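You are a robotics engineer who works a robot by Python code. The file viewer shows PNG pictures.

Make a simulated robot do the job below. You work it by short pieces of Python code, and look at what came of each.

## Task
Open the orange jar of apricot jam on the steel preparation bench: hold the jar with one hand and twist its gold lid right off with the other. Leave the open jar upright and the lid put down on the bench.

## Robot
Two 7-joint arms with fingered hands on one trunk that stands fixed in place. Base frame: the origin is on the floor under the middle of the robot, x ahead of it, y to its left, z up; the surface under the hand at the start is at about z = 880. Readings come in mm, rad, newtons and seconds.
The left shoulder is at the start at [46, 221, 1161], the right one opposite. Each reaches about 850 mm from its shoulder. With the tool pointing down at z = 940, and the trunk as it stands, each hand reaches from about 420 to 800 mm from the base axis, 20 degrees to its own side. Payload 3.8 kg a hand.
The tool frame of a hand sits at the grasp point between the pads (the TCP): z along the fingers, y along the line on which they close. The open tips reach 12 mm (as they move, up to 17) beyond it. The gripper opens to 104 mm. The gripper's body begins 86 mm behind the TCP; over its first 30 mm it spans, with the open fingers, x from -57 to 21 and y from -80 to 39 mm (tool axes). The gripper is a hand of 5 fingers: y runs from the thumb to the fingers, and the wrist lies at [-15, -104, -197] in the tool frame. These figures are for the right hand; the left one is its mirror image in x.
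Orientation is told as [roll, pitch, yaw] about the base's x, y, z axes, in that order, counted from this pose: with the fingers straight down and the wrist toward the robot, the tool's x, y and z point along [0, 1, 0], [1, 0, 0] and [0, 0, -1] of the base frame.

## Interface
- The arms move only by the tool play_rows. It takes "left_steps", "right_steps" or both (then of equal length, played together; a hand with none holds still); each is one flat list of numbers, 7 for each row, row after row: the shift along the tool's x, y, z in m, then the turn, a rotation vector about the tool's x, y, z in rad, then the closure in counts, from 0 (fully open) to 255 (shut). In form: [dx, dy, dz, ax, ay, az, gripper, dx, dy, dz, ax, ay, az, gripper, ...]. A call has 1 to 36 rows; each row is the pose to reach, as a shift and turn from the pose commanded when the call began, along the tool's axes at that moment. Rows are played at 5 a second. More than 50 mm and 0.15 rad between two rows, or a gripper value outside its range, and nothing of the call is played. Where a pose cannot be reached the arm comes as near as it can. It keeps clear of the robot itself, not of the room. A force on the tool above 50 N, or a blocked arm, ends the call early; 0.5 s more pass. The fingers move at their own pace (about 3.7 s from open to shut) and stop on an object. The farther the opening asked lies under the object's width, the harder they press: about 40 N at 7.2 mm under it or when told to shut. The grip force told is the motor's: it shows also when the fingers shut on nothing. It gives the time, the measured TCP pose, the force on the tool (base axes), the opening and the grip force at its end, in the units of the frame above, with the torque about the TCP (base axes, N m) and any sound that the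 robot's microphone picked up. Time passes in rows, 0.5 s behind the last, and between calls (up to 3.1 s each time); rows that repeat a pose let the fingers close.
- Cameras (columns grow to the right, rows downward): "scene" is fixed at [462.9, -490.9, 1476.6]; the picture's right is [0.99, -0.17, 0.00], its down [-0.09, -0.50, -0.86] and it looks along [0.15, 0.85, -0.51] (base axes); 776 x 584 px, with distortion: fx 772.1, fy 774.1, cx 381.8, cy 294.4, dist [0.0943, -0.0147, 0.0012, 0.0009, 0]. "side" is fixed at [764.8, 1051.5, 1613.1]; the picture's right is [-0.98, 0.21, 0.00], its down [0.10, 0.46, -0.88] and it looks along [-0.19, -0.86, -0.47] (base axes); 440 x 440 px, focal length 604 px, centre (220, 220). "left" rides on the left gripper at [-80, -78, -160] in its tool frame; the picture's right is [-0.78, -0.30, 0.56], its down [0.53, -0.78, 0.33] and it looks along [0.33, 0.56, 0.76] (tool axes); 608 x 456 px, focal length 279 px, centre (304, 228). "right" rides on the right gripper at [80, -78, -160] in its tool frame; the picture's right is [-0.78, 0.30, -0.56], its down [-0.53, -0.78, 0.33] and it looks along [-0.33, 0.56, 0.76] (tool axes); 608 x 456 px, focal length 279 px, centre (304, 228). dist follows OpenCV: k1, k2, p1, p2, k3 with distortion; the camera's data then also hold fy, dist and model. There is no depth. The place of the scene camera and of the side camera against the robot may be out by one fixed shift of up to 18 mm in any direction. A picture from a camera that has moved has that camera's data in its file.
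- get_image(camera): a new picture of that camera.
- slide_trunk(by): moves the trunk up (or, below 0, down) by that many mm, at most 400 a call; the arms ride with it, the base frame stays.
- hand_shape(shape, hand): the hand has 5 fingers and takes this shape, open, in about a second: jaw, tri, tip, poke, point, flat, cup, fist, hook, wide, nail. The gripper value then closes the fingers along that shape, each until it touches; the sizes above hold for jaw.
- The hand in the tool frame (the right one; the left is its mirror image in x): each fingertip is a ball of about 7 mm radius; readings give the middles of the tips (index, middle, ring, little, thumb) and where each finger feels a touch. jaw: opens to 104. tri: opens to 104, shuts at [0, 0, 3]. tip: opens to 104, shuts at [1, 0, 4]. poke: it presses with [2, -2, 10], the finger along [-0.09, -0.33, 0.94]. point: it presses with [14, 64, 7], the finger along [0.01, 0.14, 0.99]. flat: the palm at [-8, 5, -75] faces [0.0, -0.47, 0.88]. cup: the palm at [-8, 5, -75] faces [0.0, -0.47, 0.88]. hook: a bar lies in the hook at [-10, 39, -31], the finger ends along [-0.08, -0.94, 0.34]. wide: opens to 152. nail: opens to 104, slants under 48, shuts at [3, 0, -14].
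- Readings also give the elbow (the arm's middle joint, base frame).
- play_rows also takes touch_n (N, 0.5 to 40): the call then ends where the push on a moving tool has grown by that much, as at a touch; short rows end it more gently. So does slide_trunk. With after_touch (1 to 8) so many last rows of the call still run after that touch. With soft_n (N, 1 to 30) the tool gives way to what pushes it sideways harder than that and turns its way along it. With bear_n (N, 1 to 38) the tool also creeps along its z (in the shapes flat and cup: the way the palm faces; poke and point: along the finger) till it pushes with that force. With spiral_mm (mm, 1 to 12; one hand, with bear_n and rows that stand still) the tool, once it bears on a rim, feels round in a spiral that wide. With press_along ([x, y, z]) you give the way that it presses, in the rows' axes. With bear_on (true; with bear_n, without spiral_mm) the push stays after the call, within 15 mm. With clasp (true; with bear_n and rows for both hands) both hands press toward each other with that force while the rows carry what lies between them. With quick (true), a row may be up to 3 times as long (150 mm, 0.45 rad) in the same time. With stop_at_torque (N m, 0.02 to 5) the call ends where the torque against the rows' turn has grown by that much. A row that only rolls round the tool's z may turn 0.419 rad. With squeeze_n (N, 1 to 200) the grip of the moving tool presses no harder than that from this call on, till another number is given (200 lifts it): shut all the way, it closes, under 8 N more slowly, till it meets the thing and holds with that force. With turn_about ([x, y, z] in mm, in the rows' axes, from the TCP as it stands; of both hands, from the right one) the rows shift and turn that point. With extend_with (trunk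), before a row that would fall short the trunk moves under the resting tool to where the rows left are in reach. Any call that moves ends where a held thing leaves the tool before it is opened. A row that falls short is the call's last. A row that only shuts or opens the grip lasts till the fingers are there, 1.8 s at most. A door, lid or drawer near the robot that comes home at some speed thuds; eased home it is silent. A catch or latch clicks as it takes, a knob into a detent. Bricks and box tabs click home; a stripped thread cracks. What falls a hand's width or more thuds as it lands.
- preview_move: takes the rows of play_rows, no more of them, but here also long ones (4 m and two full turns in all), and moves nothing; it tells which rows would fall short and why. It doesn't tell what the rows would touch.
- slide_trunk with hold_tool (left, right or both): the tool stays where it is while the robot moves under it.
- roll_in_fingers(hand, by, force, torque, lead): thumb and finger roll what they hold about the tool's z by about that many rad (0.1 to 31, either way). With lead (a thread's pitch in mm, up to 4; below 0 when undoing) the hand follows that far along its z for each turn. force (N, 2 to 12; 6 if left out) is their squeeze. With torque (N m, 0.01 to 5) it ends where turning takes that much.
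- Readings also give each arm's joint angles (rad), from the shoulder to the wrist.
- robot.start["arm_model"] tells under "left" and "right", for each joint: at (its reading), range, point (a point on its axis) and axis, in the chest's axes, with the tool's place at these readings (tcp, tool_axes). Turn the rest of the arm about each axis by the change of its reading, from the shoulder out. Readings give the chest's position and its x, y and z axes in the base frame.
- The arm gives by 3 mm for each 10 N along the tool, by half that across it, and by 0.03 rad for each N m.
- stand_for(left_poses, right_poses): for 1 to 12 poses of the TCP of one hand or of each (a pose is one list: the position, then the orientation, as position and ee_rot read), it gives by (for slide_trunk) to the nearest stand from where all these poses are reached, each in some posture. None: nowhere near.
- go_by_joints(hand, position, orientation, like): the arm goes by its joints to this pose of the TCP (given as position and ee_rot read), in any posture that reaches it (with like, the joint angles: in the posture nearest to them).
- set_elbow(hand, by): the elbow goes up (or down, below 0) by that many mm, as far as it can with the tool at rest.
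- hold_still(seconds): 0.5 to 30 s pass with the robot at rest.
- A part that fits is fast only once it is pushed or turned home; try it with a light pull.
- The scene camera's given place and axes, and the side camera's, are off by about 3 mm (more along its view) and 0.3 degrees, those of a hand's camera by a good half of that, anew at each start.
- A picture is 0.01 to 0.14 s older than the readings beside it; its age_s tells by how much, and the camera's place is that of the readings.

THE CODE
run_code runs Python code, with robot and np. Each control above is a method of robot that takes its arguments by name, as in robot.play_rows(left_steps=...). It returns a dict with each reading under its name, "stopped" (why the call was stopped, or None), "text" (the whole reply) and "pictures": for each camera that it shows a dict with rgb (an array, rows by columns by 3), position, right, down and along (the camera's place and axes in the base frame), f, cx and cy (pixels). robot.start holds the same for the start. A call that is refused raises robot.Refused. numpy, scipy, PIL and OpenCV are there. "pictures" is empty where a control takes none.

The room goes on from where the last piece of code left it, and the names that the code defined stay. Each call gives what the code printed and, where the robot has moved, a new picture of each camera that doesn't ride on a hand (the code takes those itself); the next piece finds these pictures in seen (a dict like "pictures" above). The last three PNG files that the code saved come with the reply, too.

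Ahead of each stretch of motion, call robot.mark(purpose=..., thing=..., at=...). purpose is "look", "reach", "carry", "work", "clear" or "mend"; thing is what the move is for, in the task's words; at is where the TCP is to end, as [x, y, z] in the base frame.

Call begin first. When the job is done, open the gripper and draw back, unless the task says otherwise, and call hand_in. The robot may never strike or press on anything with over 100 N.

Request:
begin()

```text
The code runs in /workdir/runs/start0.
t: 0.0
left_position: [463.6, 356.5, 1150.4]
left_ee_rot: [0.0, 0.0, 0.0]
left_contact_force: [0.1, 0.0, 0.0]
left_wrist_torque: [0.0, -0.03, -0.01]
left_gripper_width: 103.7
left_grasp_force: 0.1
left_shape: jaw
left_fingertips: [[-5.4, 58.1, 2.5], [10.9, 59.0, 3.6], [28.0, 60.7, 0.4], [43.5, 57.5, -19.0], [0.2, -59.1, 2.1]]
left_joint angles: [1.009, 1.016, -0.075, 1.965, 1.121, -1.934, 0.4]
left_elbow: [186.4, 469.6, 1084.5]
right_position: [414.9, -116.2, 1156.7]
right_ee_rot: [-0.001, 0.0, 0.0]
right_contact_force: [0.3, 0.4, -0.7]
right_wrist_torque: [0.04, 0.01, -0.01]
right_gripper_width: 103.7
right_grasp_force: 0.1
right_shape: jaw
right_fingertips: [[6.1, 58.0, 3.3], [-10.9, 59.2, 3.3], [-27.8, 58.4, 0.0], [-43.4, 56.9, -19.3], [-0.2, -59.4, 1.6]]
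right_joint angles: [1.639, 0.733, -0.846, 2.183, 1.246, -2.011, 1.189]
right_elbow: [280.3, -400.3, 1169.6]
trunk travel left (down, up): [-238.0, 218.0]
chest position: [6.4, -0.4, 1166.6]
chest axes: [[0.9921, 0.0, -0.1256], [0.0, 1.0, -0.0001], [0.1256, 0.0001, 0.9921]]
at 0 s; pictures: scene, side
```

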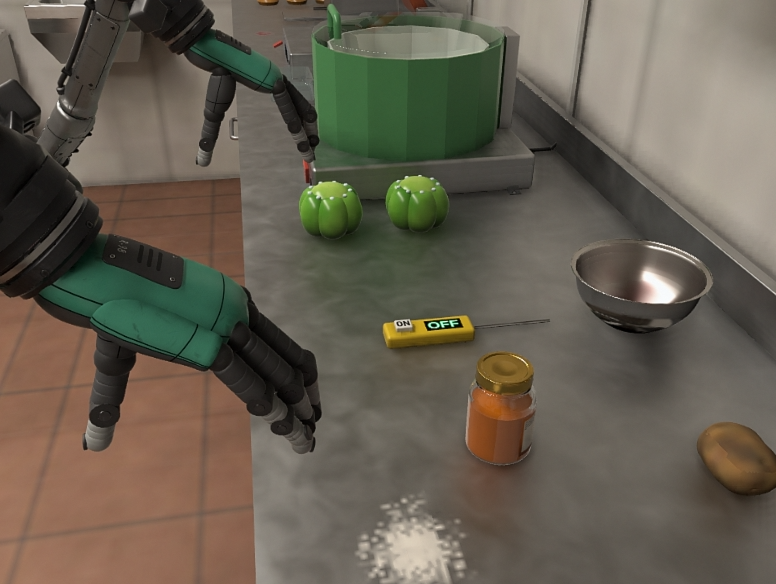

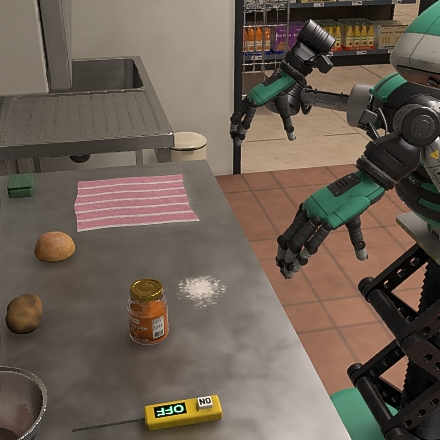

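```python
import numpy as np, cv2, json
from PIL import Image
print(robot.start.keys())
print({k:v for k,v in robot.start.items() if k not in('pictures','text')})
P={}
for c in ['scene','side','left','right']:
    r=robot.get_image(camera=c); P[c]=r['pictures'][c]
    print(c,{k:v for k,v in P[c].items() if k!='rgb'})
def crop(p,x0,y0,x1,y1,s,name):
    im=Image.fromarray(np.asarray(p['rgb']).astype(np.uint8)).crop((x0,y0,x1,y1)).resize(((x1-x0)*s,(y1-y0)*s),Image.BICUBIC); im.save(name); return im
crop(P['scene'],440,335,560,485,7,'a.png'); crop(P['side'],110,265,190,360,10,'b.png')
Image.fromarray(np.hstack([P['left']['rgb'],P['right']['rgb']]).astype(np.uint8)).save('c.png')
```

```text
dict_keys(['stopped', 'text', 't', 'left_position', 'left_ee_rot', 'left_contact_force', 'left_wrist_torque', 'left_gripper_width', 'left_grasp_force', 'left_shape', 'left_fingertips', 'left_joint angles', 'left_elbow', 'right_position', 'right_ee_rot', 'right_contact_force', 'right_wrist_torque', 'right_gripper_width', 'right_grasp_force', 'right_shape', 'right_fingertips', 'right_joint angles', 'right_elbow', 'trunk travel left (down, up)', 'chest position', 'chest axes', 'pictures', 'arm_model'])
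{'stopped': None, 't': 0.0, 'left_position': [463.6, 356.5, 1150.4], 'left_ee_rot': [0.0, 0.0, 0.0], 'left_contact_force': [0.1, 0.0, 0.0], 'left_wrist_torque': [0.0, -0.03, -0.01], 'left_gripper_width': 103.7, 'left_grasp_force': 0.1, 'left_shape': 'jaw', 'left_fingertips': [[-5.4, 58.1, 2.5], [10.9, 59.0, 3.6], [28.0, 60.7, 0.4], [43.5, 57.5, -19.0], [0.2, -59.1, 2.1]], 'left_joint angles': [1.009, 1.016, -0.075, 1.965, 1.121, -1.934, 0.4], 'left_elbow': [186.4, 469.6, 1084.5], 'right_position': [414.9, -116.2, 1156.7], 'right_ee_rot': [-0.001, 0.0, 0.0], 'right_contact_force': [0.3, 0.4, -0.7], 'right_wrist_torque': [0.04, 0.01, -0.01], 'right_gripper_width': 103.7, 'right_grasp_force': 0.1, 'right_shape': 'jaw', 'right_fingertips': [[6.1, 58.0, 3.3], [-10.9, 59.2, 3.3], [-27.8, 58.4, 0.0], [-43.4, 56.9, -19.3], [-0.2, -59.4, 1.6]], 'right_joint angles': [1.639, 0.733, -0.846, 2.183, 1.246, -2.011, 1.189], 'right_elbow': [280.3, -400.3, 1169.6], 'trunk travel left (down, up)': [-238.0, 218.0], 'chest position': [6.4, -0.4, 1166.6], 'chest axes': [[0.9921, 0.0, -0.1256], [0.0, 1.0, -0.0001], [0.1256, 0.0001, 0.9921]], 'arm_model': {'left': {'at': [1.0095, 1.01631, -0.07575, 1.96507, 1.12137, -1.9347, 0.39933], 'range': [[-1.15192, 2.96706], [-0.40143, 2.56563], [-2.56563, 2.56563], [0.03491, 2.51327], [-2.86234, 2.86234], [-2.00713, 2.00713], [-3.00197, 3.00197]], 'point': [[39.7, 152.0, 0.2], [39.7, 221.0, 0.2], [78.8, 295.5, -24.3], [187.2, 468.1, -57.6], [244.7, 452.8, 33.7], [327.0, 371.7, 224.5], [365.4, 371.7, 185.1]], 'axis': [[0.0, -1.0, -0.0001], [0.5321, 0.0, 0.8467], [-0.4458, -0.8502, 0.2801], [0.6775, -0.525, -0.5152], [-0.369, 0.3634, -0.8555], [-0.2787, -0.9213, -0.2711], [-0.6973, 0.0, 0.7168]], 'slides': [False, False, False, False, False, False, False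], 'tcp': [455.4, 356.7, 42.0], 'tool_axes': [[0.0, 1.0, -0.0001], [0.9921, 0.0, 0.1255], [0.1255, -0.0001, -0.9921]]}, 'right': {'at': [1.63904, 0.73269, -0.84614, 2.18358, 1.24617, -2.0101, 1.18909], 'range': [[-1.15192, 2.96706], [-0.40143, 2.56563], [-2.56563, 2.56563], [0.03491, 2.51327], [-2.86234, 2.86234], [-2.00713, 2.00713], [-3.00197, 3.00197]], 'point': [[39.7, -152.1, 0.2], [39.7, -221.2, 0.2], [104.7, -279.8, 4.7], [269.7, -400.0, 35.6], [289.6, -318.6, 105.4], [277.4, -131.2, 225.8], [315.7, -131.2, 186.3]], 'axis': [[0.0, -1.0, -0.0001], [0.0684, 0.0001, -0.9977], [0.7417, -0.6688, 0.0508], [-0.4936, -0.4929, 0.7166], [-0.055, 0.8399, 0.5399], [0.6652, -0.3724, 0.6472], [0.6974, 0.0001, -0.7167]], 'slides': [False, False, False, False, False, False, False], 'tcp': [405.8, -116.2, 43.2], 'tool_axes': [[-0.0001, 1.0, 0.0], [0.9921, 0.0001, 0.1256], [0.1256, 0.0, -0.9921]]}}}
scene {'position': array([ 462.9, -490.9, 1476.6]), 'right': array([ 0.9851, -0.1722,  0.    ]), 'down': array([-0.0874, -0.5   , -0.8616]), 'along': array([ 0.1484,  0.8488, -0.5075]), 'f': 772.1, 'cx': 381.8, 'cy': 294.4, 'fy': 774.1, 'dist': array([ 0.0943, -0.0147,  0.0012,  0.0009,  0.    ]), 'model': 'radial', 'age_s': 0.043}
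side {'position': array([ 764.8, 1051.5, 1613.1]), 'right': array([-0.9773,  0.2119,  0.    ]), 'down': array([ 0.0991,  0.457 , -0.8839]), 'along': array([-0.1873, -0.8639, -0.4676]), 'f': 604.4, 'cx': 220.0, 'cy': 220.0, 'age_s': 0.041}
left {'position': array([ 386.6,  276.6, 1310.8]), 'right': array([-0.2962, -0.7772, -0.5552]), 'down': array([-0.7778,  0.5335, -0.332 ]), 'along': array([ 0.5543,  0.3336, -0.7626]), 'f': 279.2, 'cx': 304.0, 'cy': 228.0, 'age_s': 0.04}
right {'position': array([ 337.3,  -37.2, 1318.7]), 'right': array([ 0.2955, -0.7759,  0.5574]), 'down': array([-0.777 , -0.5347, -0.3324]), 'along': array([ 0.5558, -0.3348, -0.7608]), 'f': 279.2, 'cx': 304.0, 'cy': 228.0, 'age_s': 0.027}
at 0 s; pictures: a.png, b.png, c.png
```

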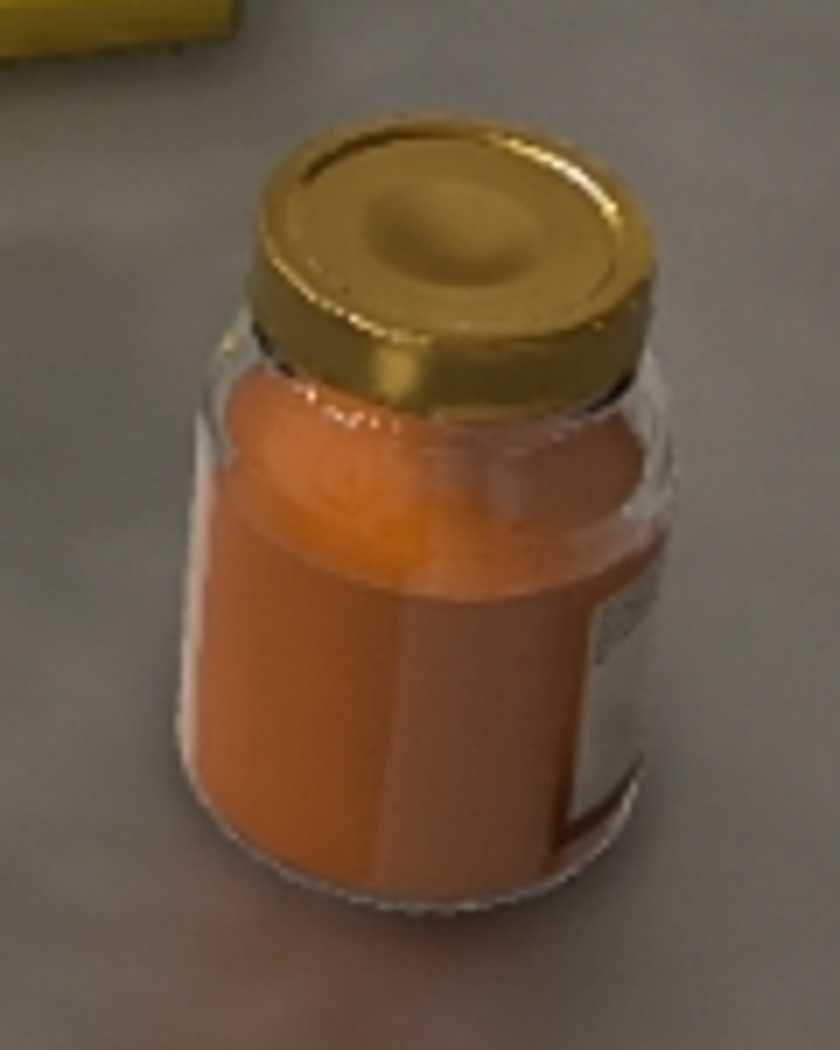

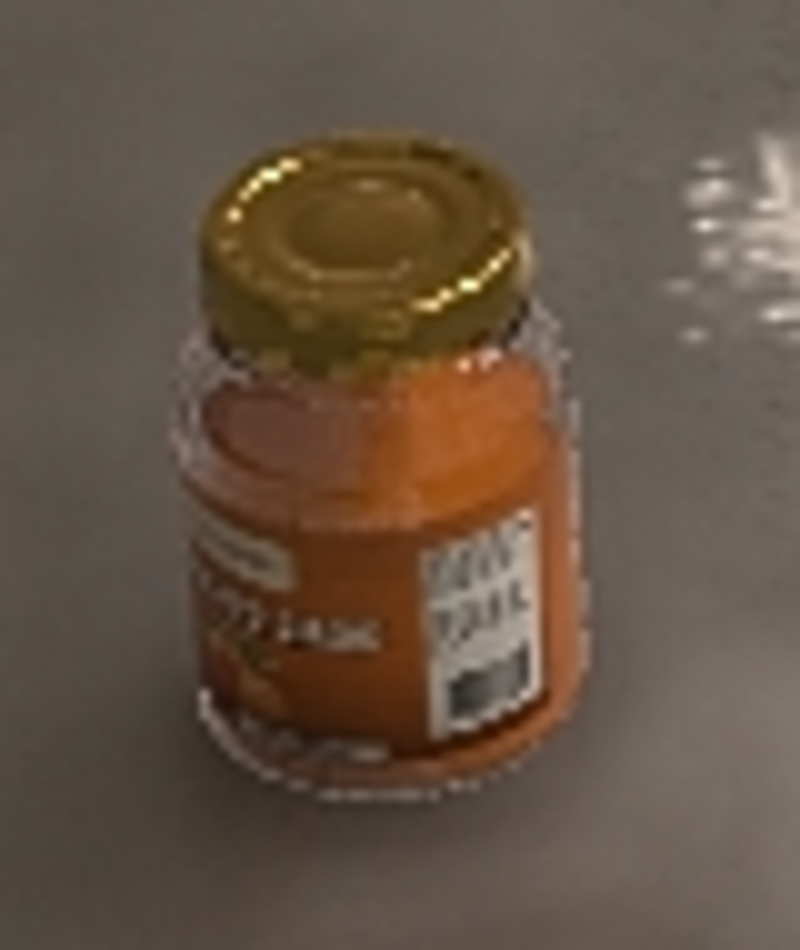

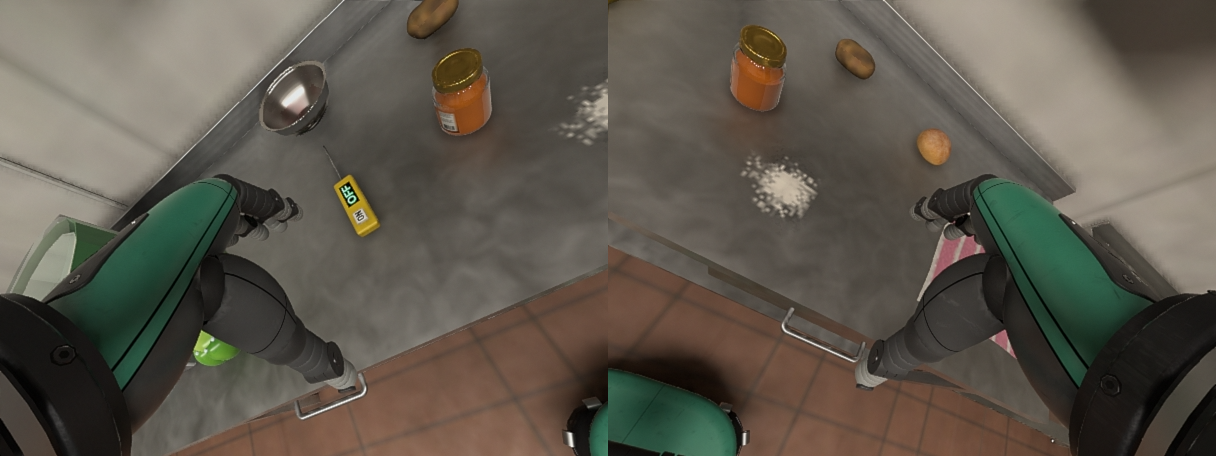

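```python
def ray(p,u,v):
    if 'dist' in p:
        K=np.array([[p['f'],0,p['cx']],[0,p['fy'],p['cy']],[0,0,1]])
        x,y=cv2.undistortPoints(np.array([[[u,v]]],float),K,np.array(p['dist']))[0,0]
    else: x,y=(u-p['cx'])/p['f'],(v-p['cy'])/p['f']
    d=x*np.array(p['right'])+y*np.array(p['down'])+np.array(p['along'])
    return np.array(p['position'],float),d/np.linalg.norm(d)
def proj(p,X):
    X=np.atleast_2d(X).astype(float)-p['position']
    c=np.stack([X@p['right'],X@p['down'],X@p['along']],1)
    if 'dist' in p:
        K=np.array([[p['f'],0,p['cx']],[0,p['fy'],p['cy']],[0,0,1]])
        return cv2.projectPoints(c,np.zeros(3),np.zeros(3),K,np.array(p['dist']))[0][:,0]
    return c[:,:2]/c[:,2:]*p['f']+[p['cx'],p['cy']]
def tri(obs):
    A=np.zeros((3,3));b=np.zeros(3);R=[ray(*o) for o in obs]
    for o,d in R:
        M=np.eye(3)-np.outer(d,d);A+=M;b+=M@o
    X=np.linalg.solve(A,b)
    return X,[round(float(np.linalg.norm(np.cross(X-o,d))),1) for o,d in R]
def onz(p,u,v,z):
    o,d=ray(p,u,v);return o+d*(z-o[2])/d[2]
np.set_printoptions(precision=3,suppress=True)
sc=(P['scene'],440+455/7,335+226/7); sd=(P['side'],110+36.5,265+22)
l=(P['left'],457,65); r=(P['right'],764-608,43)
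print(tri([sc,sd]),tri([l,r]),tri([sc,sd,l,r]))
crop(P['left'],415,35,510,150,9,'a.png'); crop(P['right'],105,12,200,127,9,'b.png')
```

```text
(array([703.218, 138.87 , 998.221]), [1.0, 1.0]) (array([693.011, 130.261, 993.966]), [0.5, 0.5]) (array([699.047, 132.336, 994.291]), [8.2, 2.9, 5.2, 4.8])
at 0 s; pictures: a.png, b.png
```

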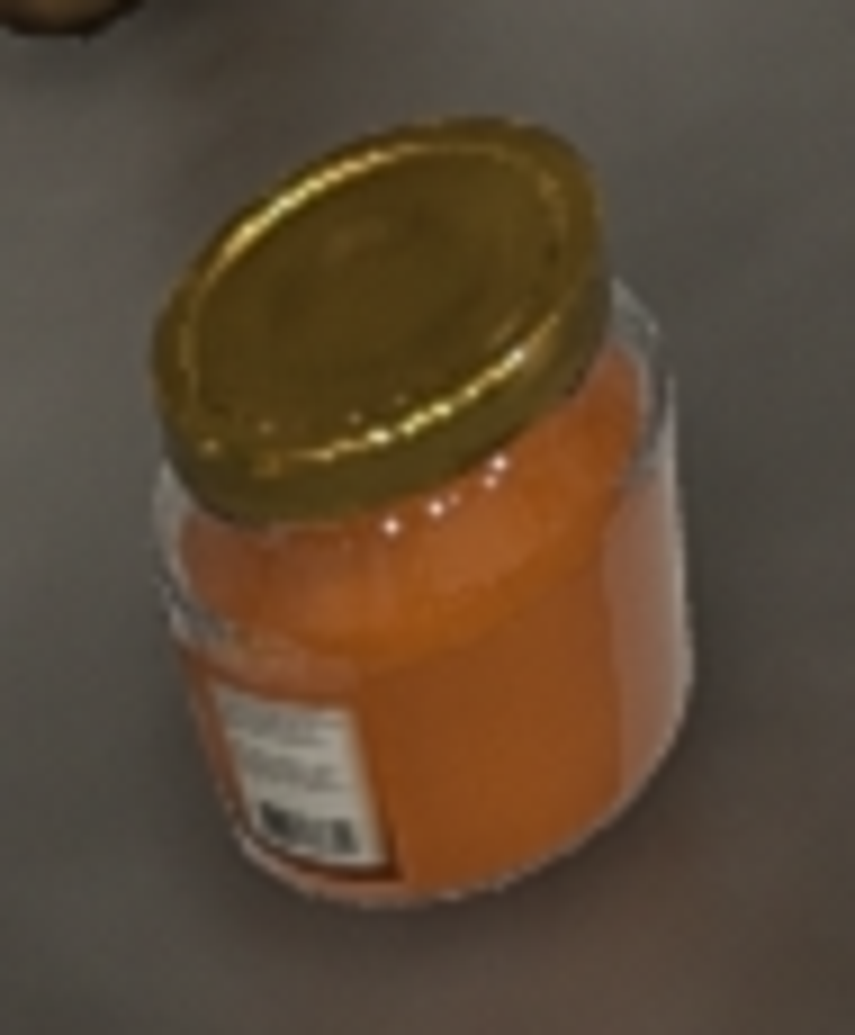

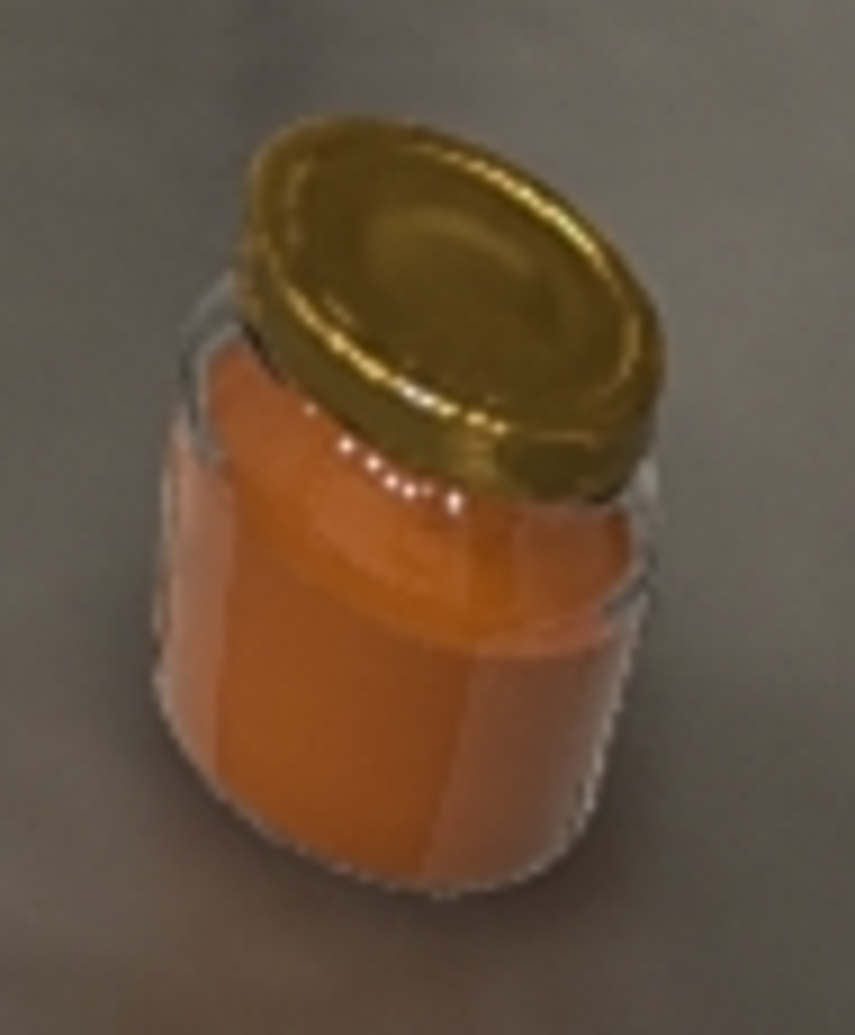

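```python
from scipy.optimize import least_squares
from scipy.spatial.transform import Rotation as Rot
def cc(pts,x0,y0,s): return np.array(pts,float)/s+[x0,y0]
E={'scene':dict(o=(440,335,7),top=[(440,114),(330,137),(270,185),(560,140),(640,210)],lb=[(450,420),(340,392),(275,350),(560,410),(625,375)],bot=[(430,912),(195,785),(250,855),(330,896),(560,880),(625,820)]),
'side':dict(o=(110,265,10),top=[(365,130),(260,155),(215,205),(470,152),(520,205)],lb=[(365,378),(260,360),(470,350)],bot=[(385,802),(280,783),(215,735),(500,775),(570,720)]),
'left':dict(o=(415,35,9),top=[(470,117),(350,140),(240,210),(170,300),(560,138),(598,190)],lb=[(290,525),(205,500),(400,500),(500,445),(585,370)],bot=[(390,908),(290,885),(245,850),(500,875),(600,815),(675,730)]),
'right':dict(o=(105,12,9),top=[(350,116),(275,142),(450,135),(550,190),(630,270),(660,335)],lb=[(560,503),(450,480),(350,425),(275,350),(625,480)],bot=[(440,895),(340,872),(250,815),(180,730),(530,873),(590,815)])}
th=np.linspace(0,2*np.pi,720)
def circ(x,y,z,r): return np.stack([x+r*np.cos(th),y+r*np.sin(th),z+0*th],1)
def res(q):
    x,y,zt,rl,hl,zb,rb=q[:7]; out=[]
    for i,(c,e) in enumerate(E.items()):
        sh=q[7:10] if c in('scene','side') else np.zeros(3)
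        dp=q[10+2*i:12+2*i]
        for k,z,r in(('top',zt-1,rl),('lb',zt-hl,rl),('bot',zb+2,rb-1)):
            C=(proj(P[c],circ(x,y,z,r)+sh)+dp).astype(np.float32)
            for pt in cc(e[k],*e['o']): out.append(cv2.pointPolygonTest(C,(float(pt[0]),float(pt[1])),True)/0.5)
        out+=list(dp/(P[c]['f']*(0.006 if i<2 else 0.004)))
    out+=list(q[7:10]/10)
    return np.array(out)
q0=np.r_[693,130,994,30,14,880,37,8,8,3,np.ones(8)*.1]
def jac(q):
    return np.stack([(res(q+0.05*e)-res(q-0.05*e))/0.1 for e in np.eye(len(q))],1)
s=least_squares(res,q0,jac=jac); print(s.x,np.std(s.fun)); Q=s.x
SH=Q[7:10]
for n,(u,v,z) in dict(thermL=(385,340,890),thermR=(474,330,890),probe=(550,321,888),bowl=(642,270,950),potato=(738,458,900),flour=(412,545,880),pep1=(330,210,920),pep2=(417,203,920),edge1=(256,580,880),edge2=(241,200,880),cook=(312,195,885)).items():
    print(n,onz(P['scene'],u,v,z+SH[2])-SH)
for n,(u,v,z) in dict(roll=(55,247,900),cloth1=(198,220,880),cloth2=(76,230,880)).items():
    print(n,onz(P['side'],u,v,z+SH[2])-SH)
```

```text
[698.186 130.645 989.931  29.116  14.527 884.654  36.354   4.665   8.339
   8.754   1.326  -0.023   0.121   0.229   0.359   0.068  -0.285  -1.198] 0.7493563153280753
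thermL [610.745 348.182 890.   ]
thermR [734.773 351.457 890.   ]
probe [845.849 358.7   888.   ]
bowl [974.915 370.519 950.   ]
potato [934.098  54.499 900.   ]
flour [577.129  12.523 880.   ]
pep1 [579.937 712.339 920.   ]
pep2 [732.972 715.45  920.   ]
edge1 [428.426  -1.428 880.   ]
edge2 [429.085 873.903 880.   ]
cook [562.006 863.687 885.   ]
roll [ 876.711 -208.797  900.   ]
cloth1 [ 525.099 -307.03   880.   ]
cloth2 [ 831.01  -318.974  880.   ]
at 0 s; pictures: none, as the robot has not moved
```

```python
R0=np.array([[0,1,0],[1,0,0],[0,0,-1.]]).T
def e2R(e): return Rot.from_euler('xyz',e).as_matrix()@R0
def R2e(R): return Rot.from_matrix(R@R0.T).as_euler('xyz')
def Rtop(deg): return e2R([0,0,np.radians(deg)])
def Rside(az,tilt):
    a,t=np.radians([az,tilt]); z=np.array([np.cos(a)*np.cos(t),np.sin(a)*np.cos(t),-np.sin(t)]); y=np.array([np.sin(a),-np.cos(a),0]); return np.stack([np.cross(y,z),y,z],1)
S=robot.start
CMD={h:(np.array(S[h+'_position']),e2R(S[h+'_ee_rot'])) for h in('left','right')}
def rows(h,poses):
    p0,Rc=CMD[h];o=[]
    for p,R,g in poses: o+=list(Rc.T@(np.array(p)-p0)/1000)+list(Rot.from_matrix(Rc.T@R).as_rotvec())+[g]
    return [float(x) for x in o]
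def slerp(Ra,Rb,s): return Ra@Rot.from_rotvec(s*Rot.from_matrix(Ra.T@Rb).as_rotvec()).as_matrix()
def line(a,b,n,g0,g1=None):
    g1=g0 if g1 is None else g1
    return [(a[0]+(np.array(b[0])-a[0])*s,slerp(a[1],b[1],s),g0+(g1-g0)*s) for s in np.arange(1,n+1)/n]
J=np.array([697,130.5])
for az in (55,70,85):
    pr=robot.preview_move(right_steps=rows('right',line(CMD['right'],(np.r_[J,938],Rside(az,15)),12,0)))
    print(az,pr['text'])
for sg in(-1,1):
    ps=line(CMD['left'],(np.r_[J,992],Rtop(0)),4,0)+[(np.r_[J,992],Rtop(sg*a),0) for a in range(10,130,10)]
    print(sg,robot.preview_move(left_steps=rows('left',ps))['text'])
for rng in[(-60,40),(-80,60),(-100,80)]:
    print(rng,robot.stand_for(left_poses=[list(np.r_[J,992,0,0,np.radians(a)]) for a in np.linspace(*rng,5)],right_poses=[list(np.r_[J,938,R2e(Rside(70,15))])]*5)['text'])
```

```text
55 every row is in reach
right fingertips at the last pose, as now bent (base frame): [[747.0, 101.0, 945.0], [746.0, 98.0, 928.0], [741.0, 91.0, 912.0], [726.0, 74.0, 903.0], [649.0, 166.0, 939.0]]
70 every row is in reach
right fingertips at the last pose, as now bent (base frame): [[753.0, 115.0, 945.0], [752.0, 112.0, 928.0], [750.0, 104.0, 913.0], [740.0, 84.0, 903.0], [642.0, 153.0, 939.0]]
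85 every row is in reach
right fingertips at the last pose, as now bent (base frame): [[755.0, 130.0, 945.0], [756.0, 127.0, 928.0], [755.0, 118.0, 913.0], [751.0, 96.0, 903.0], [638.0, 138.0, 939.0]]
-1 left hand would fall short: row 11, 12, 13, 14, 15, 16 (row 11: the arm is stretched; short by 1.0 mm and 0.052 rad; no clear posture reaches the last pose from here; with extend_with the robot looks for a place from which the rows are in reach)
left fingertips at the last pose, as now bent (base frame): [[663.0, 84.0, 989.0], [677.0, 74.0, 988.0], [691.0, 65.0, 992.0], [706.0, 60.0, 1011.0], [727.0, 182.0, 990.0]]
1 left hand would fall short: row 12, 13, 14, 15, 16 (row 12: the arm is stretched; short by 3.0 mm and 0.209 rad; no clear posture reaches the last pose from here; with extend_with the robot looks for a place from which the rows are in reach)
left fingertips at the last pose, as now bent (base frame): [[673.0, 184.0, 989.0], [658.0, 176.0, 988.0], [643.0, 169.0, 992.0], [631.0, 159.0, 1011.0], [727.0, 80.0, 990.0]]
(-60, 40) by: -100.0
(-80, 60) by: None
(-100, 80) by: None
at 0 s; pictures: scene, side
```

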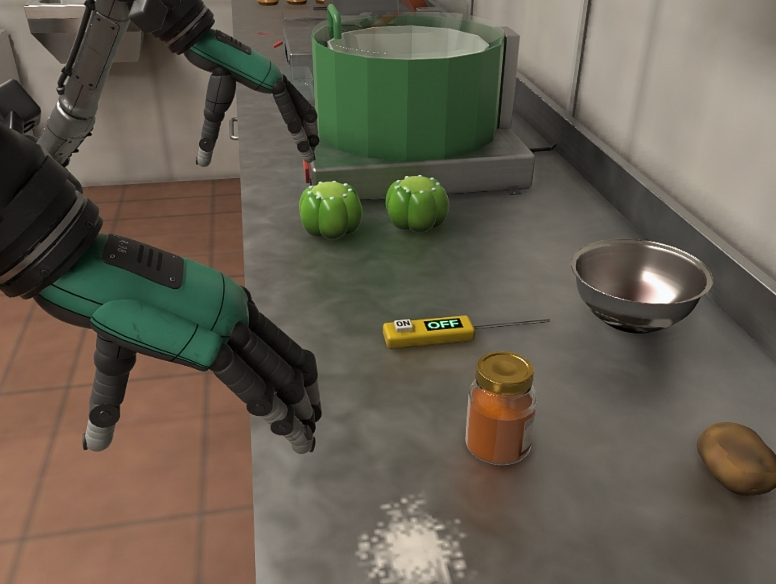

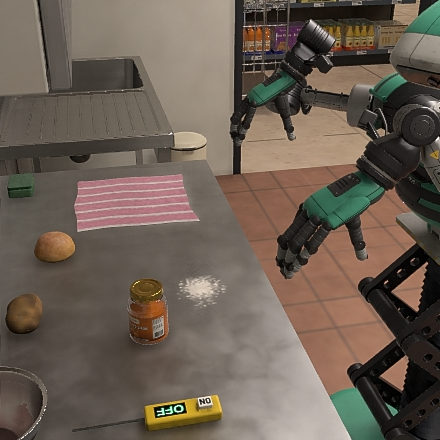

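```python
def ease(n): 
    t=np.arange(1,n+1)/n; return 0.45*t+0.55*(3*t**2-2*t**3)
def eline(a,b,n,g0,g1=None):
    g1=g0 if g1 is None else g1
    return [(a[0]+(np.array(b[0])-a[0])*s,slerp(a[1],b[1],s),g0+(g1-g0)*s) for s in ease(n)]
def show(r,hs=('left','right')):
    print('t',r.get('t'),'stopped',r['stopped'],{k:v for k,v in r.items() if not k.startswith(('left_','right_')) and k not in('t','stopped','text','pictures','chest axes')})
    for h in hs:
        print(h,*[f"{k}={r.get(h+'_'+k)}" for k in('position','ee_rot','contact_force','wrist_torque','gripper_width','grasp_force')])
        print('   ',{k[len(h)+1:]:v for k,v in r.items() if k.startswith(h+'_') and k[len(h)+1:] not in('position','ee_rot','contact_force','wrist_torque','gripper_width','grasp_force')})
def play(left=None,right=None,**kw):
    global last
    a={}
    if left: a['left_steps']=rows('left',left)
    if right: a['right_steps']=rows('right',right)
    r=robot.play_rows(**a,**kw); last=r
    for h,ps in(('left',left),('right',right)):
        if ps: CMD[h]=(np.array(r[h+'_position']),e2R(r[h+'_ee_rot'])) if r['stopped'] else (np.array(ps[-1][0],float),ps[-1][1])
    show(r); return r
AZ=70; RS=Rside(AZ,15); AD=np.array([np.cos(np.radians(AZ)),np.sin(np.radians(AZ)),0])
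preR=np.r_[J,952]-75*AD; preL=np.r_[J,1045]
ang=Rot.from_matrix(CMD['right'][1].T@RS).magnitude(); n=int(np.ceil(ang*1.28/0.145)); print(ang,n)
L=eline(CMD['left'],(preL,Rtop(-55)),n,0,40); Rr=eline(CMD['right'],(preR,RS),n,0)
pv=robot.preview_move(left_steps=rows('left',L),right_steps=rows('right',Rr)); print(pv['text'])
if 'every row is in reach' in pv['text']:
    robot.mark(purpose='reach',thing='jar of apricot jam (right hand) and its gold lid (left hand)',at=[float(x) for x in preR])
    show(robot.hand_shape(shape='tri',hand='left'),['left'])
    play(L,Rr)
    P1={c:robot.get_image(camera=c)['pictures'][c] for c in('left','right')}
    for c in P1: crop(P1[c],0,0,608,456,2,c+'.png')
```

```text
1.3490596809507902 12
every row is in reach
left fingertips at the last pose, as now bent (base frame): [[725.0, 80.0, 1042.0], [740.0, 89.0, 1041.0], [754.0, 98.0, 1045.0], [765.0, 109.0, 1064.0], [663.0, 179.0, 1043.0]]
right fingertips at the last pose, as now bent (base frame): [[727.0, 45.0, 959.0], [727.0, 41.0, 942.0], [724.0, 33.0, 927.0], [714.0, 13.0, 917.0], [616.0, 82.0, 953.0]]
t 0.9 stopped None {'trunk travel left (down, up)': [-238.0, 218.0], 'chest position': [6.4, -0.4, 1166.6]}
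left position=[463.5, 356.5, 1150.4] ee_rot=[0.0, 0.0, 0.0] contact_force=[0.7, 0.8, -0.4] wrist_torque=[-0.01, 0.02, -0.03] gripper_width=101.9 grasp_force=0.1
    {'shape': 'tri', 'fingertips': [[-9.2, 57.8, 4.0], [8.6, 59.1, 3.7], [24.9, -8.1, -50.1], [37.2, -9.0, -55.6], [0.2, -59.1, 2.1]], 'joint angles': [1.009, 1.016, -0.075, 1.965, 1.121, -1.934, 0.4], 'elbow': [186.4, 469.6, 1084.5]}
t 4.0 stopped None {"left joints allow a turn about the tool's z of": [0.0, -1.92], "right joints allow a turn about the tool's z of": [2.094, -1.396], 'trunk travel left (down, up)': [-238.0, 218.0], 'chest position': [6.1, -0.2, 1166.8]}
left position=[695.9, 131.3, 1044.9] ee_rot=[-0.001, 0.0, -0.959] contact_force=[0.2, 0.6, 0.2] wrist_torque=[-0.06, 0.0, -0.03] gripper_width=88.1 grasp_force=0.0
    {'shape': 'tri', 'fingertips': [[-9.2, 51.4, 3.5], [8.9, 51.2, 4.8], [25.2, -6.9, -54.5], [35.8, -8.0, -62.1], [0.2, -52.3, 2.5]], 'joint angles': [1.56, 0.215, -0.646, 0.639, 1.157, -1.449, -0.712], 'elbow': [333.8, 268.0, 1146.7]}
right position=[670.7, 59.9, 951.3] ee_rot=[1.312, 0.004, -0.346] contact_force=[0.7, -0.6, 0.1] wrist_torque=[-0.04, -0.03, 0.02] gripper_width=103.8 grasp_force=0.1
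    {'shape': 'jaw', 'fingertips': [[6.1, 58.0, 3.3], [-10.9, 59.2, 3.3], [-27.8, 58.4, 0.0], [-43.4, 56.9, -19.3], [-0.2, -59.4, 1.6]], 'joint angles': [0.874, 0.337, -0.894, 1.417, 0.253, -0.387, 1.927], 'elbow': [253.0, -296.0, 968.2]}
at 4 s; pictures: scene, side, left.png, right.png
```

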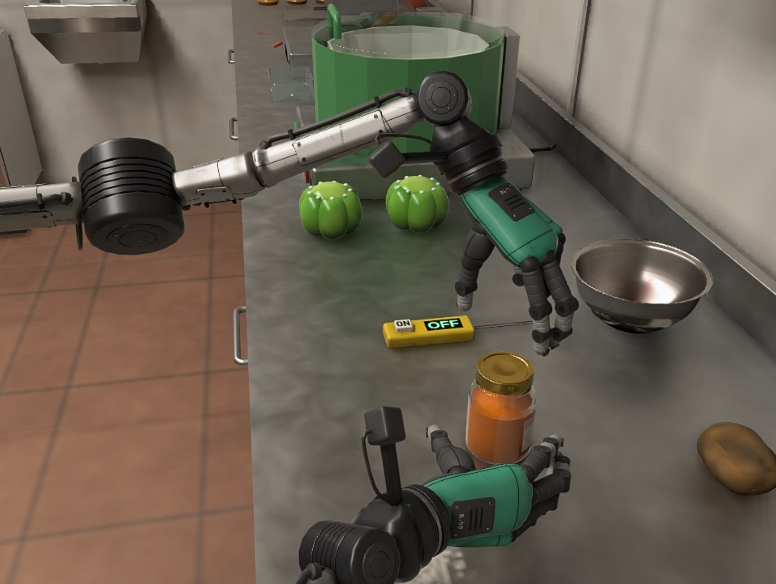

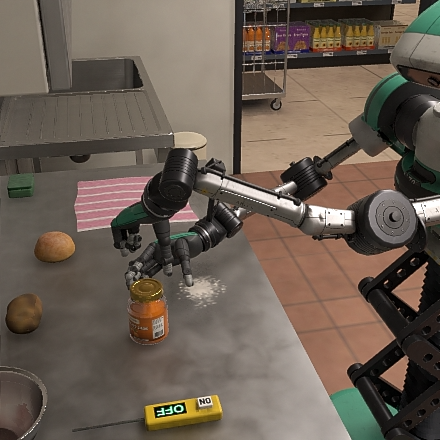

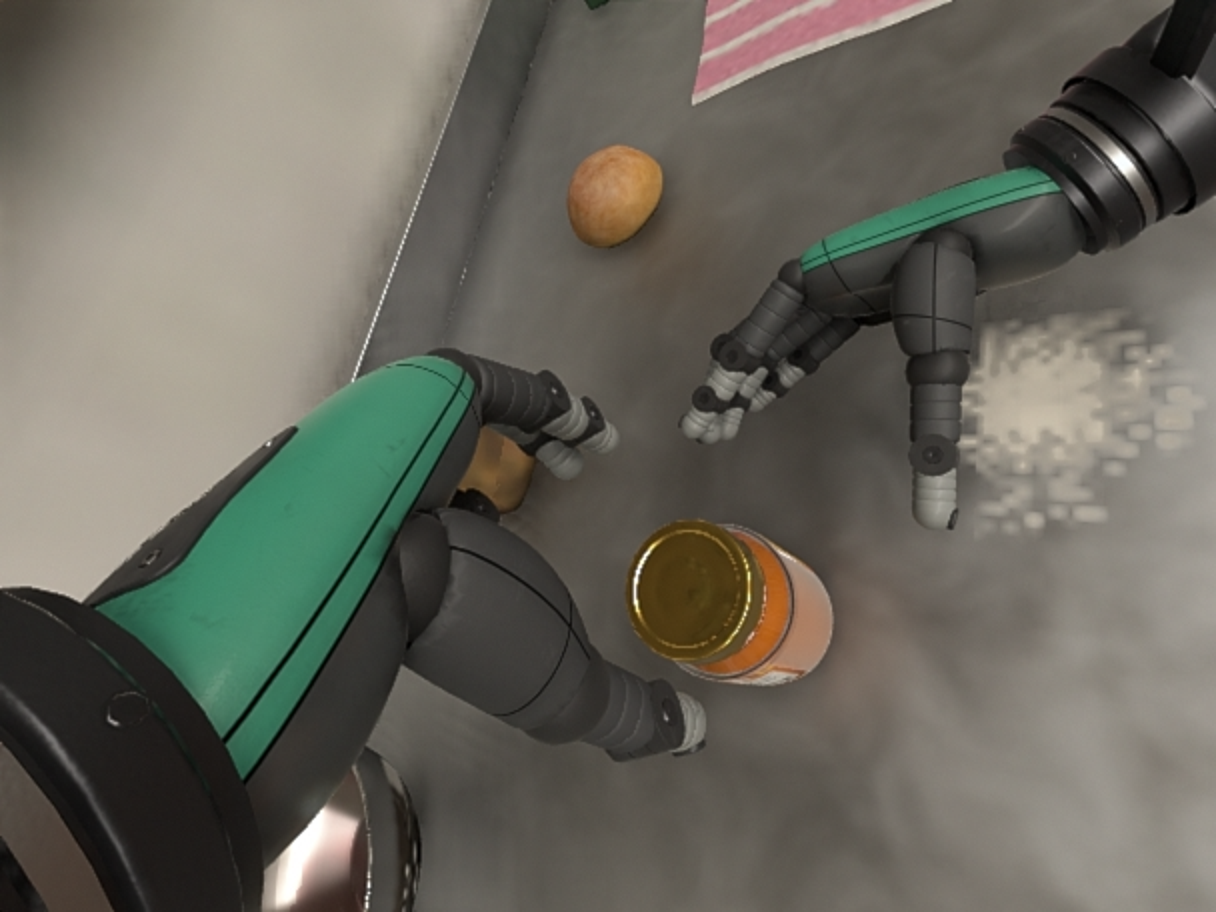

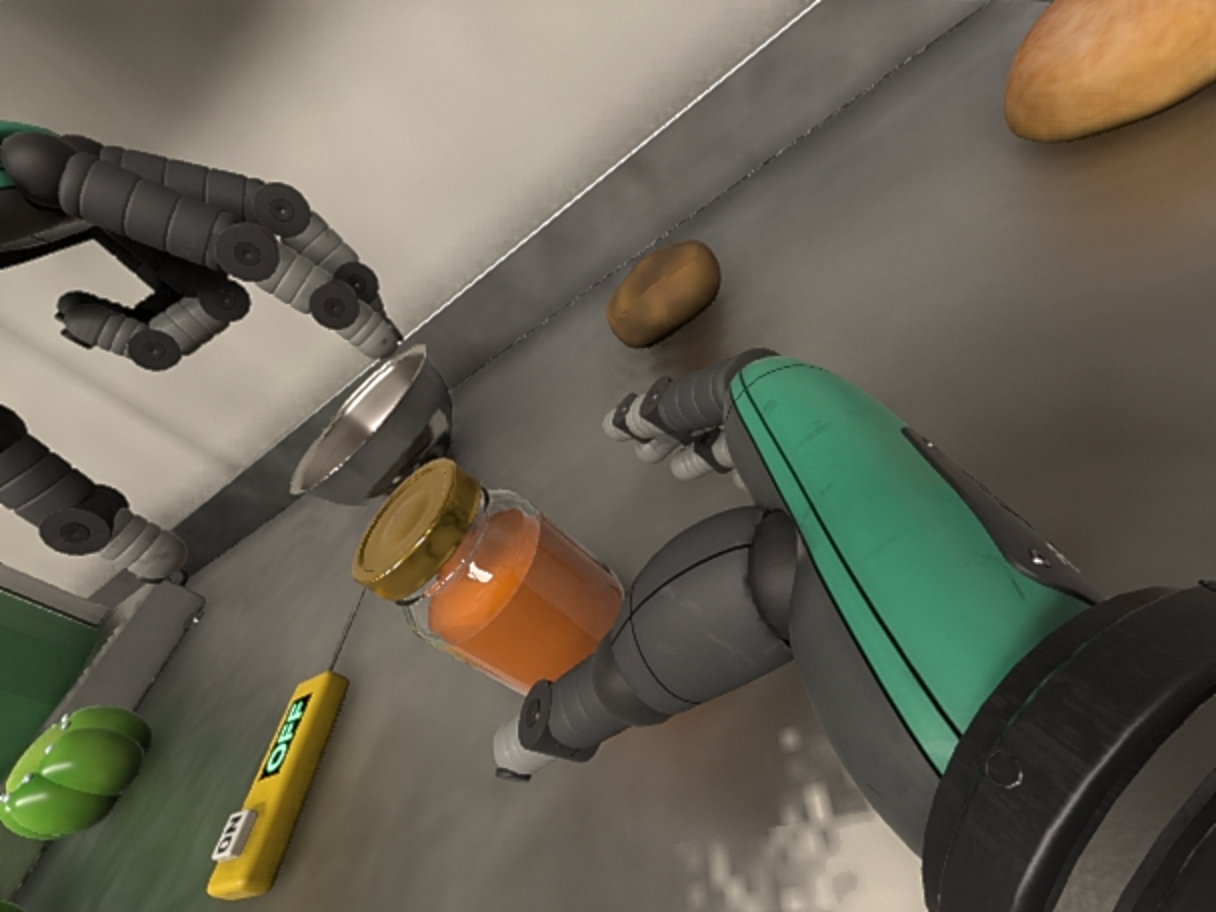

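```python
from PIL import ImageDraw
print(tri([(P1['left'],690/2,591/2),(P1['right'],405/2,521/2)]))
def overlay(p,box,s,name,cs,sh=np.zeros(3)):
    im=crop(p,*box,s,name);d=ImageDraw.Draw(im)
    for c in cs:
        for u,v in (proj(p,circ(*c)[::8]+sh)-box[:2])*s: d.ellipse([u-1,v-1,u+1,v+1],fill=(0,255,255))
    im.save(name)
cs=[(*J,990,29.1),(*J,976,29.1),(*J,886,35.5),(*J,950,36.4)]
overlay(P1['left'],(300,245,430,355),8,'a.png',cs);overlay(P1['right'],(165,215,325,360),7,'b.png',cs)
```

```text
(array([696.279, 130.077, 988.138]), [1.3, 1.3])
at 4 s; pictures: a.png, b.png
```

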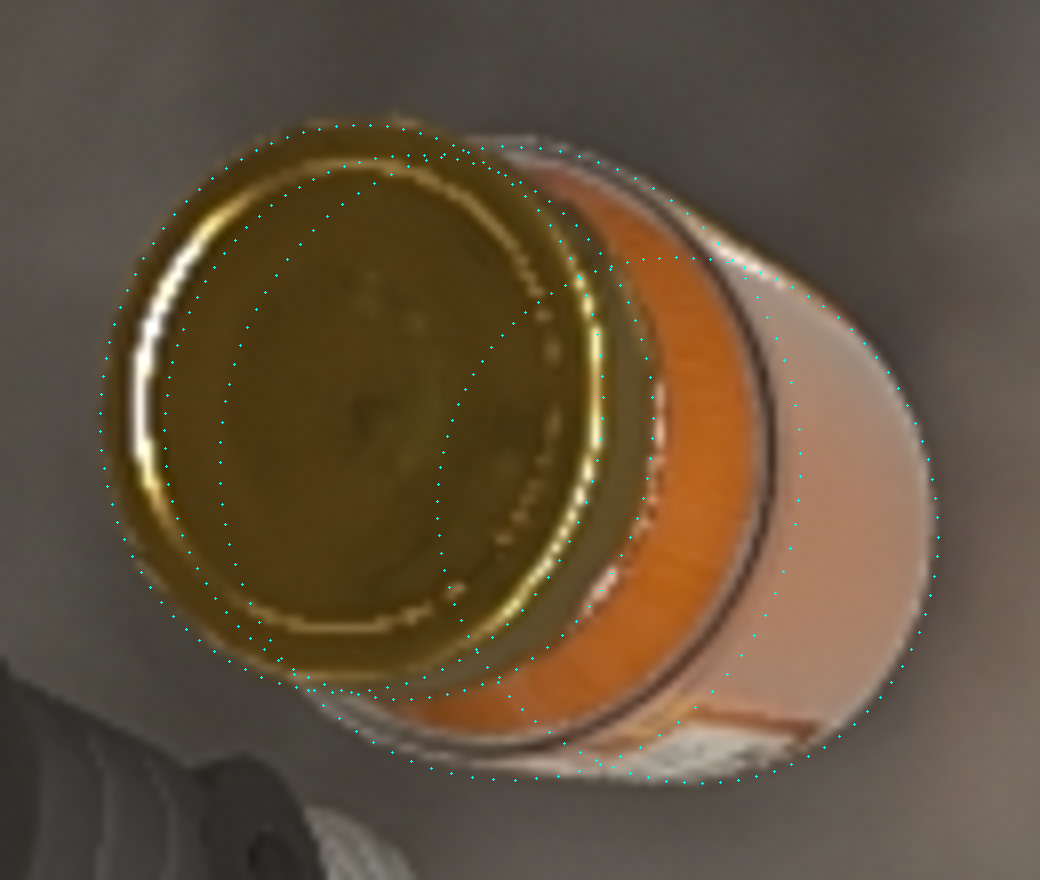

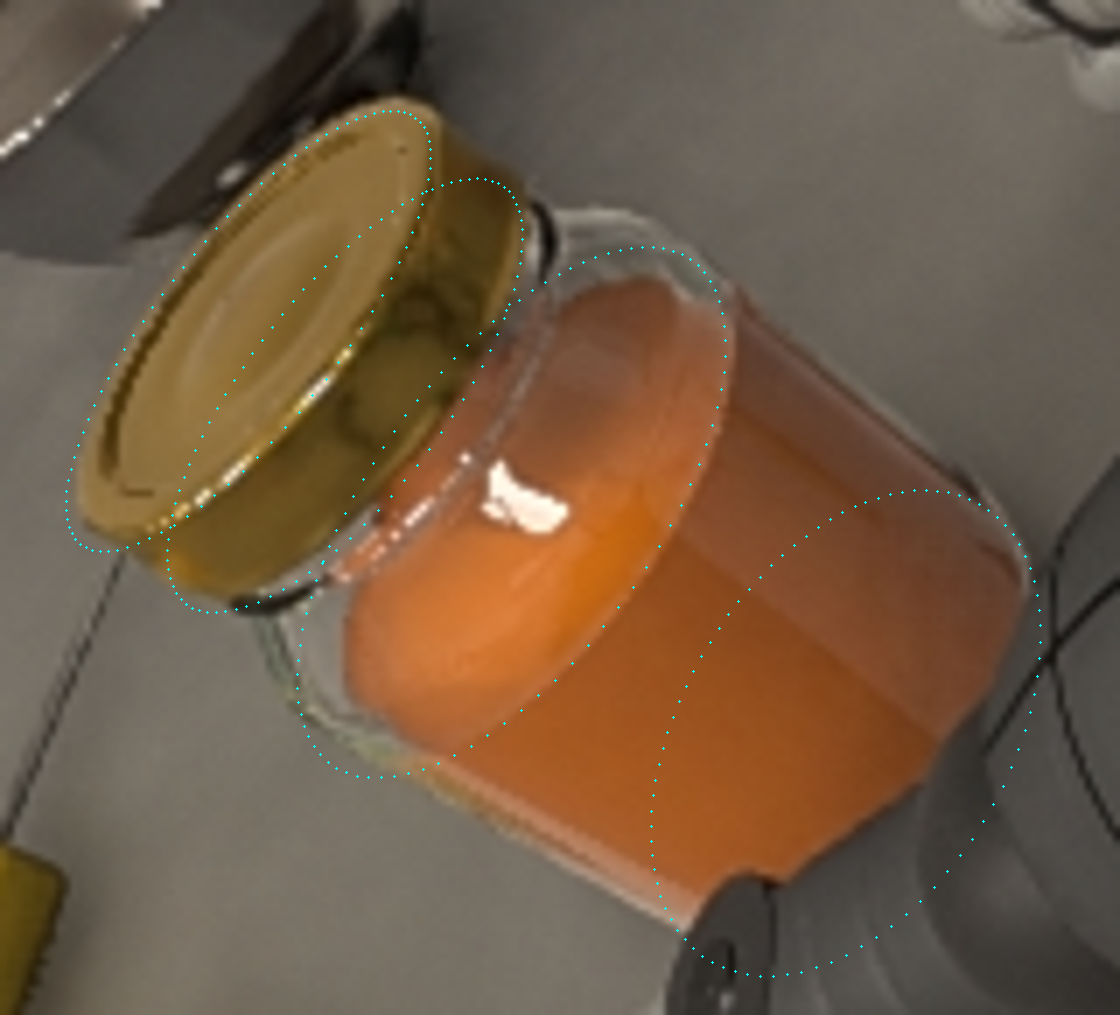

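```python
J=np.array([697.5,129.7])
gR=np.r_[J+[0.6,0],941]+2.5*AD; gL=np.r_[J+[0.8,-0.5],986.5]
robot.mark(purpose='reach',thing='jar of apricot jam',at=[float(x) for x in gR])
Rr=eline(CMD['right'],(gR,RS),7,0,30)+[(gR,RS,g) for g in(50,65,78,95,115,125)]
L=eline(CMD['left'],(gL,Rtop(-55)),13,40,65)
r=play(L,Rr)
def hands():
    global P1
    P1={c:robot.get_image(camera=c)['pictures'][c] for c in('left','right')}
    for c in P1: crop(P1[c],0,0,608,456,2,c+'.png')
hands()
```

```text
t 7.1 stopped None {"left joints allow a turn about the tool's z of": [0.175, -2.094], "right joints allow a turn about the tool's z of": [1.571, -0.873], 'trunk travel left (down, up)': [-238.0, 218.0], 'chest position': [6.7, -0.4, 1166.4]}
left position=[697.4, 130.1, 988.0] ee_rot=[0.001, -0.001, -0.959] contact_force=[-0.4, 0.9, -0.2] wrist_torque=[-0.03, 0.0, -0.02] gripper_width=76.8 grasp_force=0.0
    {'shape': 'tri', 'fingertips': [[-8.0, 45.2, 3.9], [9.6, 45.3, 3.4], [25.2, -6.9, -54.5], [37.3, -8.2, -61.6], [0.0, -47.8, 3.4]], 'joint angles': [1.445, 0.23, -0.642, 0.689, 1.145, -1.375, -0.733], 'elbow': [330.1, 267.1, 1114.4]}
right position=[698.5, 131.6, 941.7] ee_rot=[1.308, 0.0, -0.347] contact_force=[0.5, 1.0, -0.2] wrist_torque=[-0.06, -0.09, 0.07] gripper_width=56.2 grasp_force=28.2
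    {'shape': 'jaw', 'fingertips': [[5.0, 41.2, 5.1], [-10.9, 41.6, 4.6], [-27.9, 43.3, -0.2], [-42.2, 40.6, -11.9], [1.4, -36.2, 3.2]], 'touch': [[5.2, 37.8, 3.2], [-11.0, 37.7, 2.9], [-27.5, 38.9, 1.7], None, [0.0, -31.8, 2.4]], 'joint angles': [0.962, 0.073, -0.895, 1.096, 0.141, -0.323, 1.937], 'elbow': [274.8, -216.7, 978.8]}
at 7 s; pictures: scene, side, left.png, right.png
```

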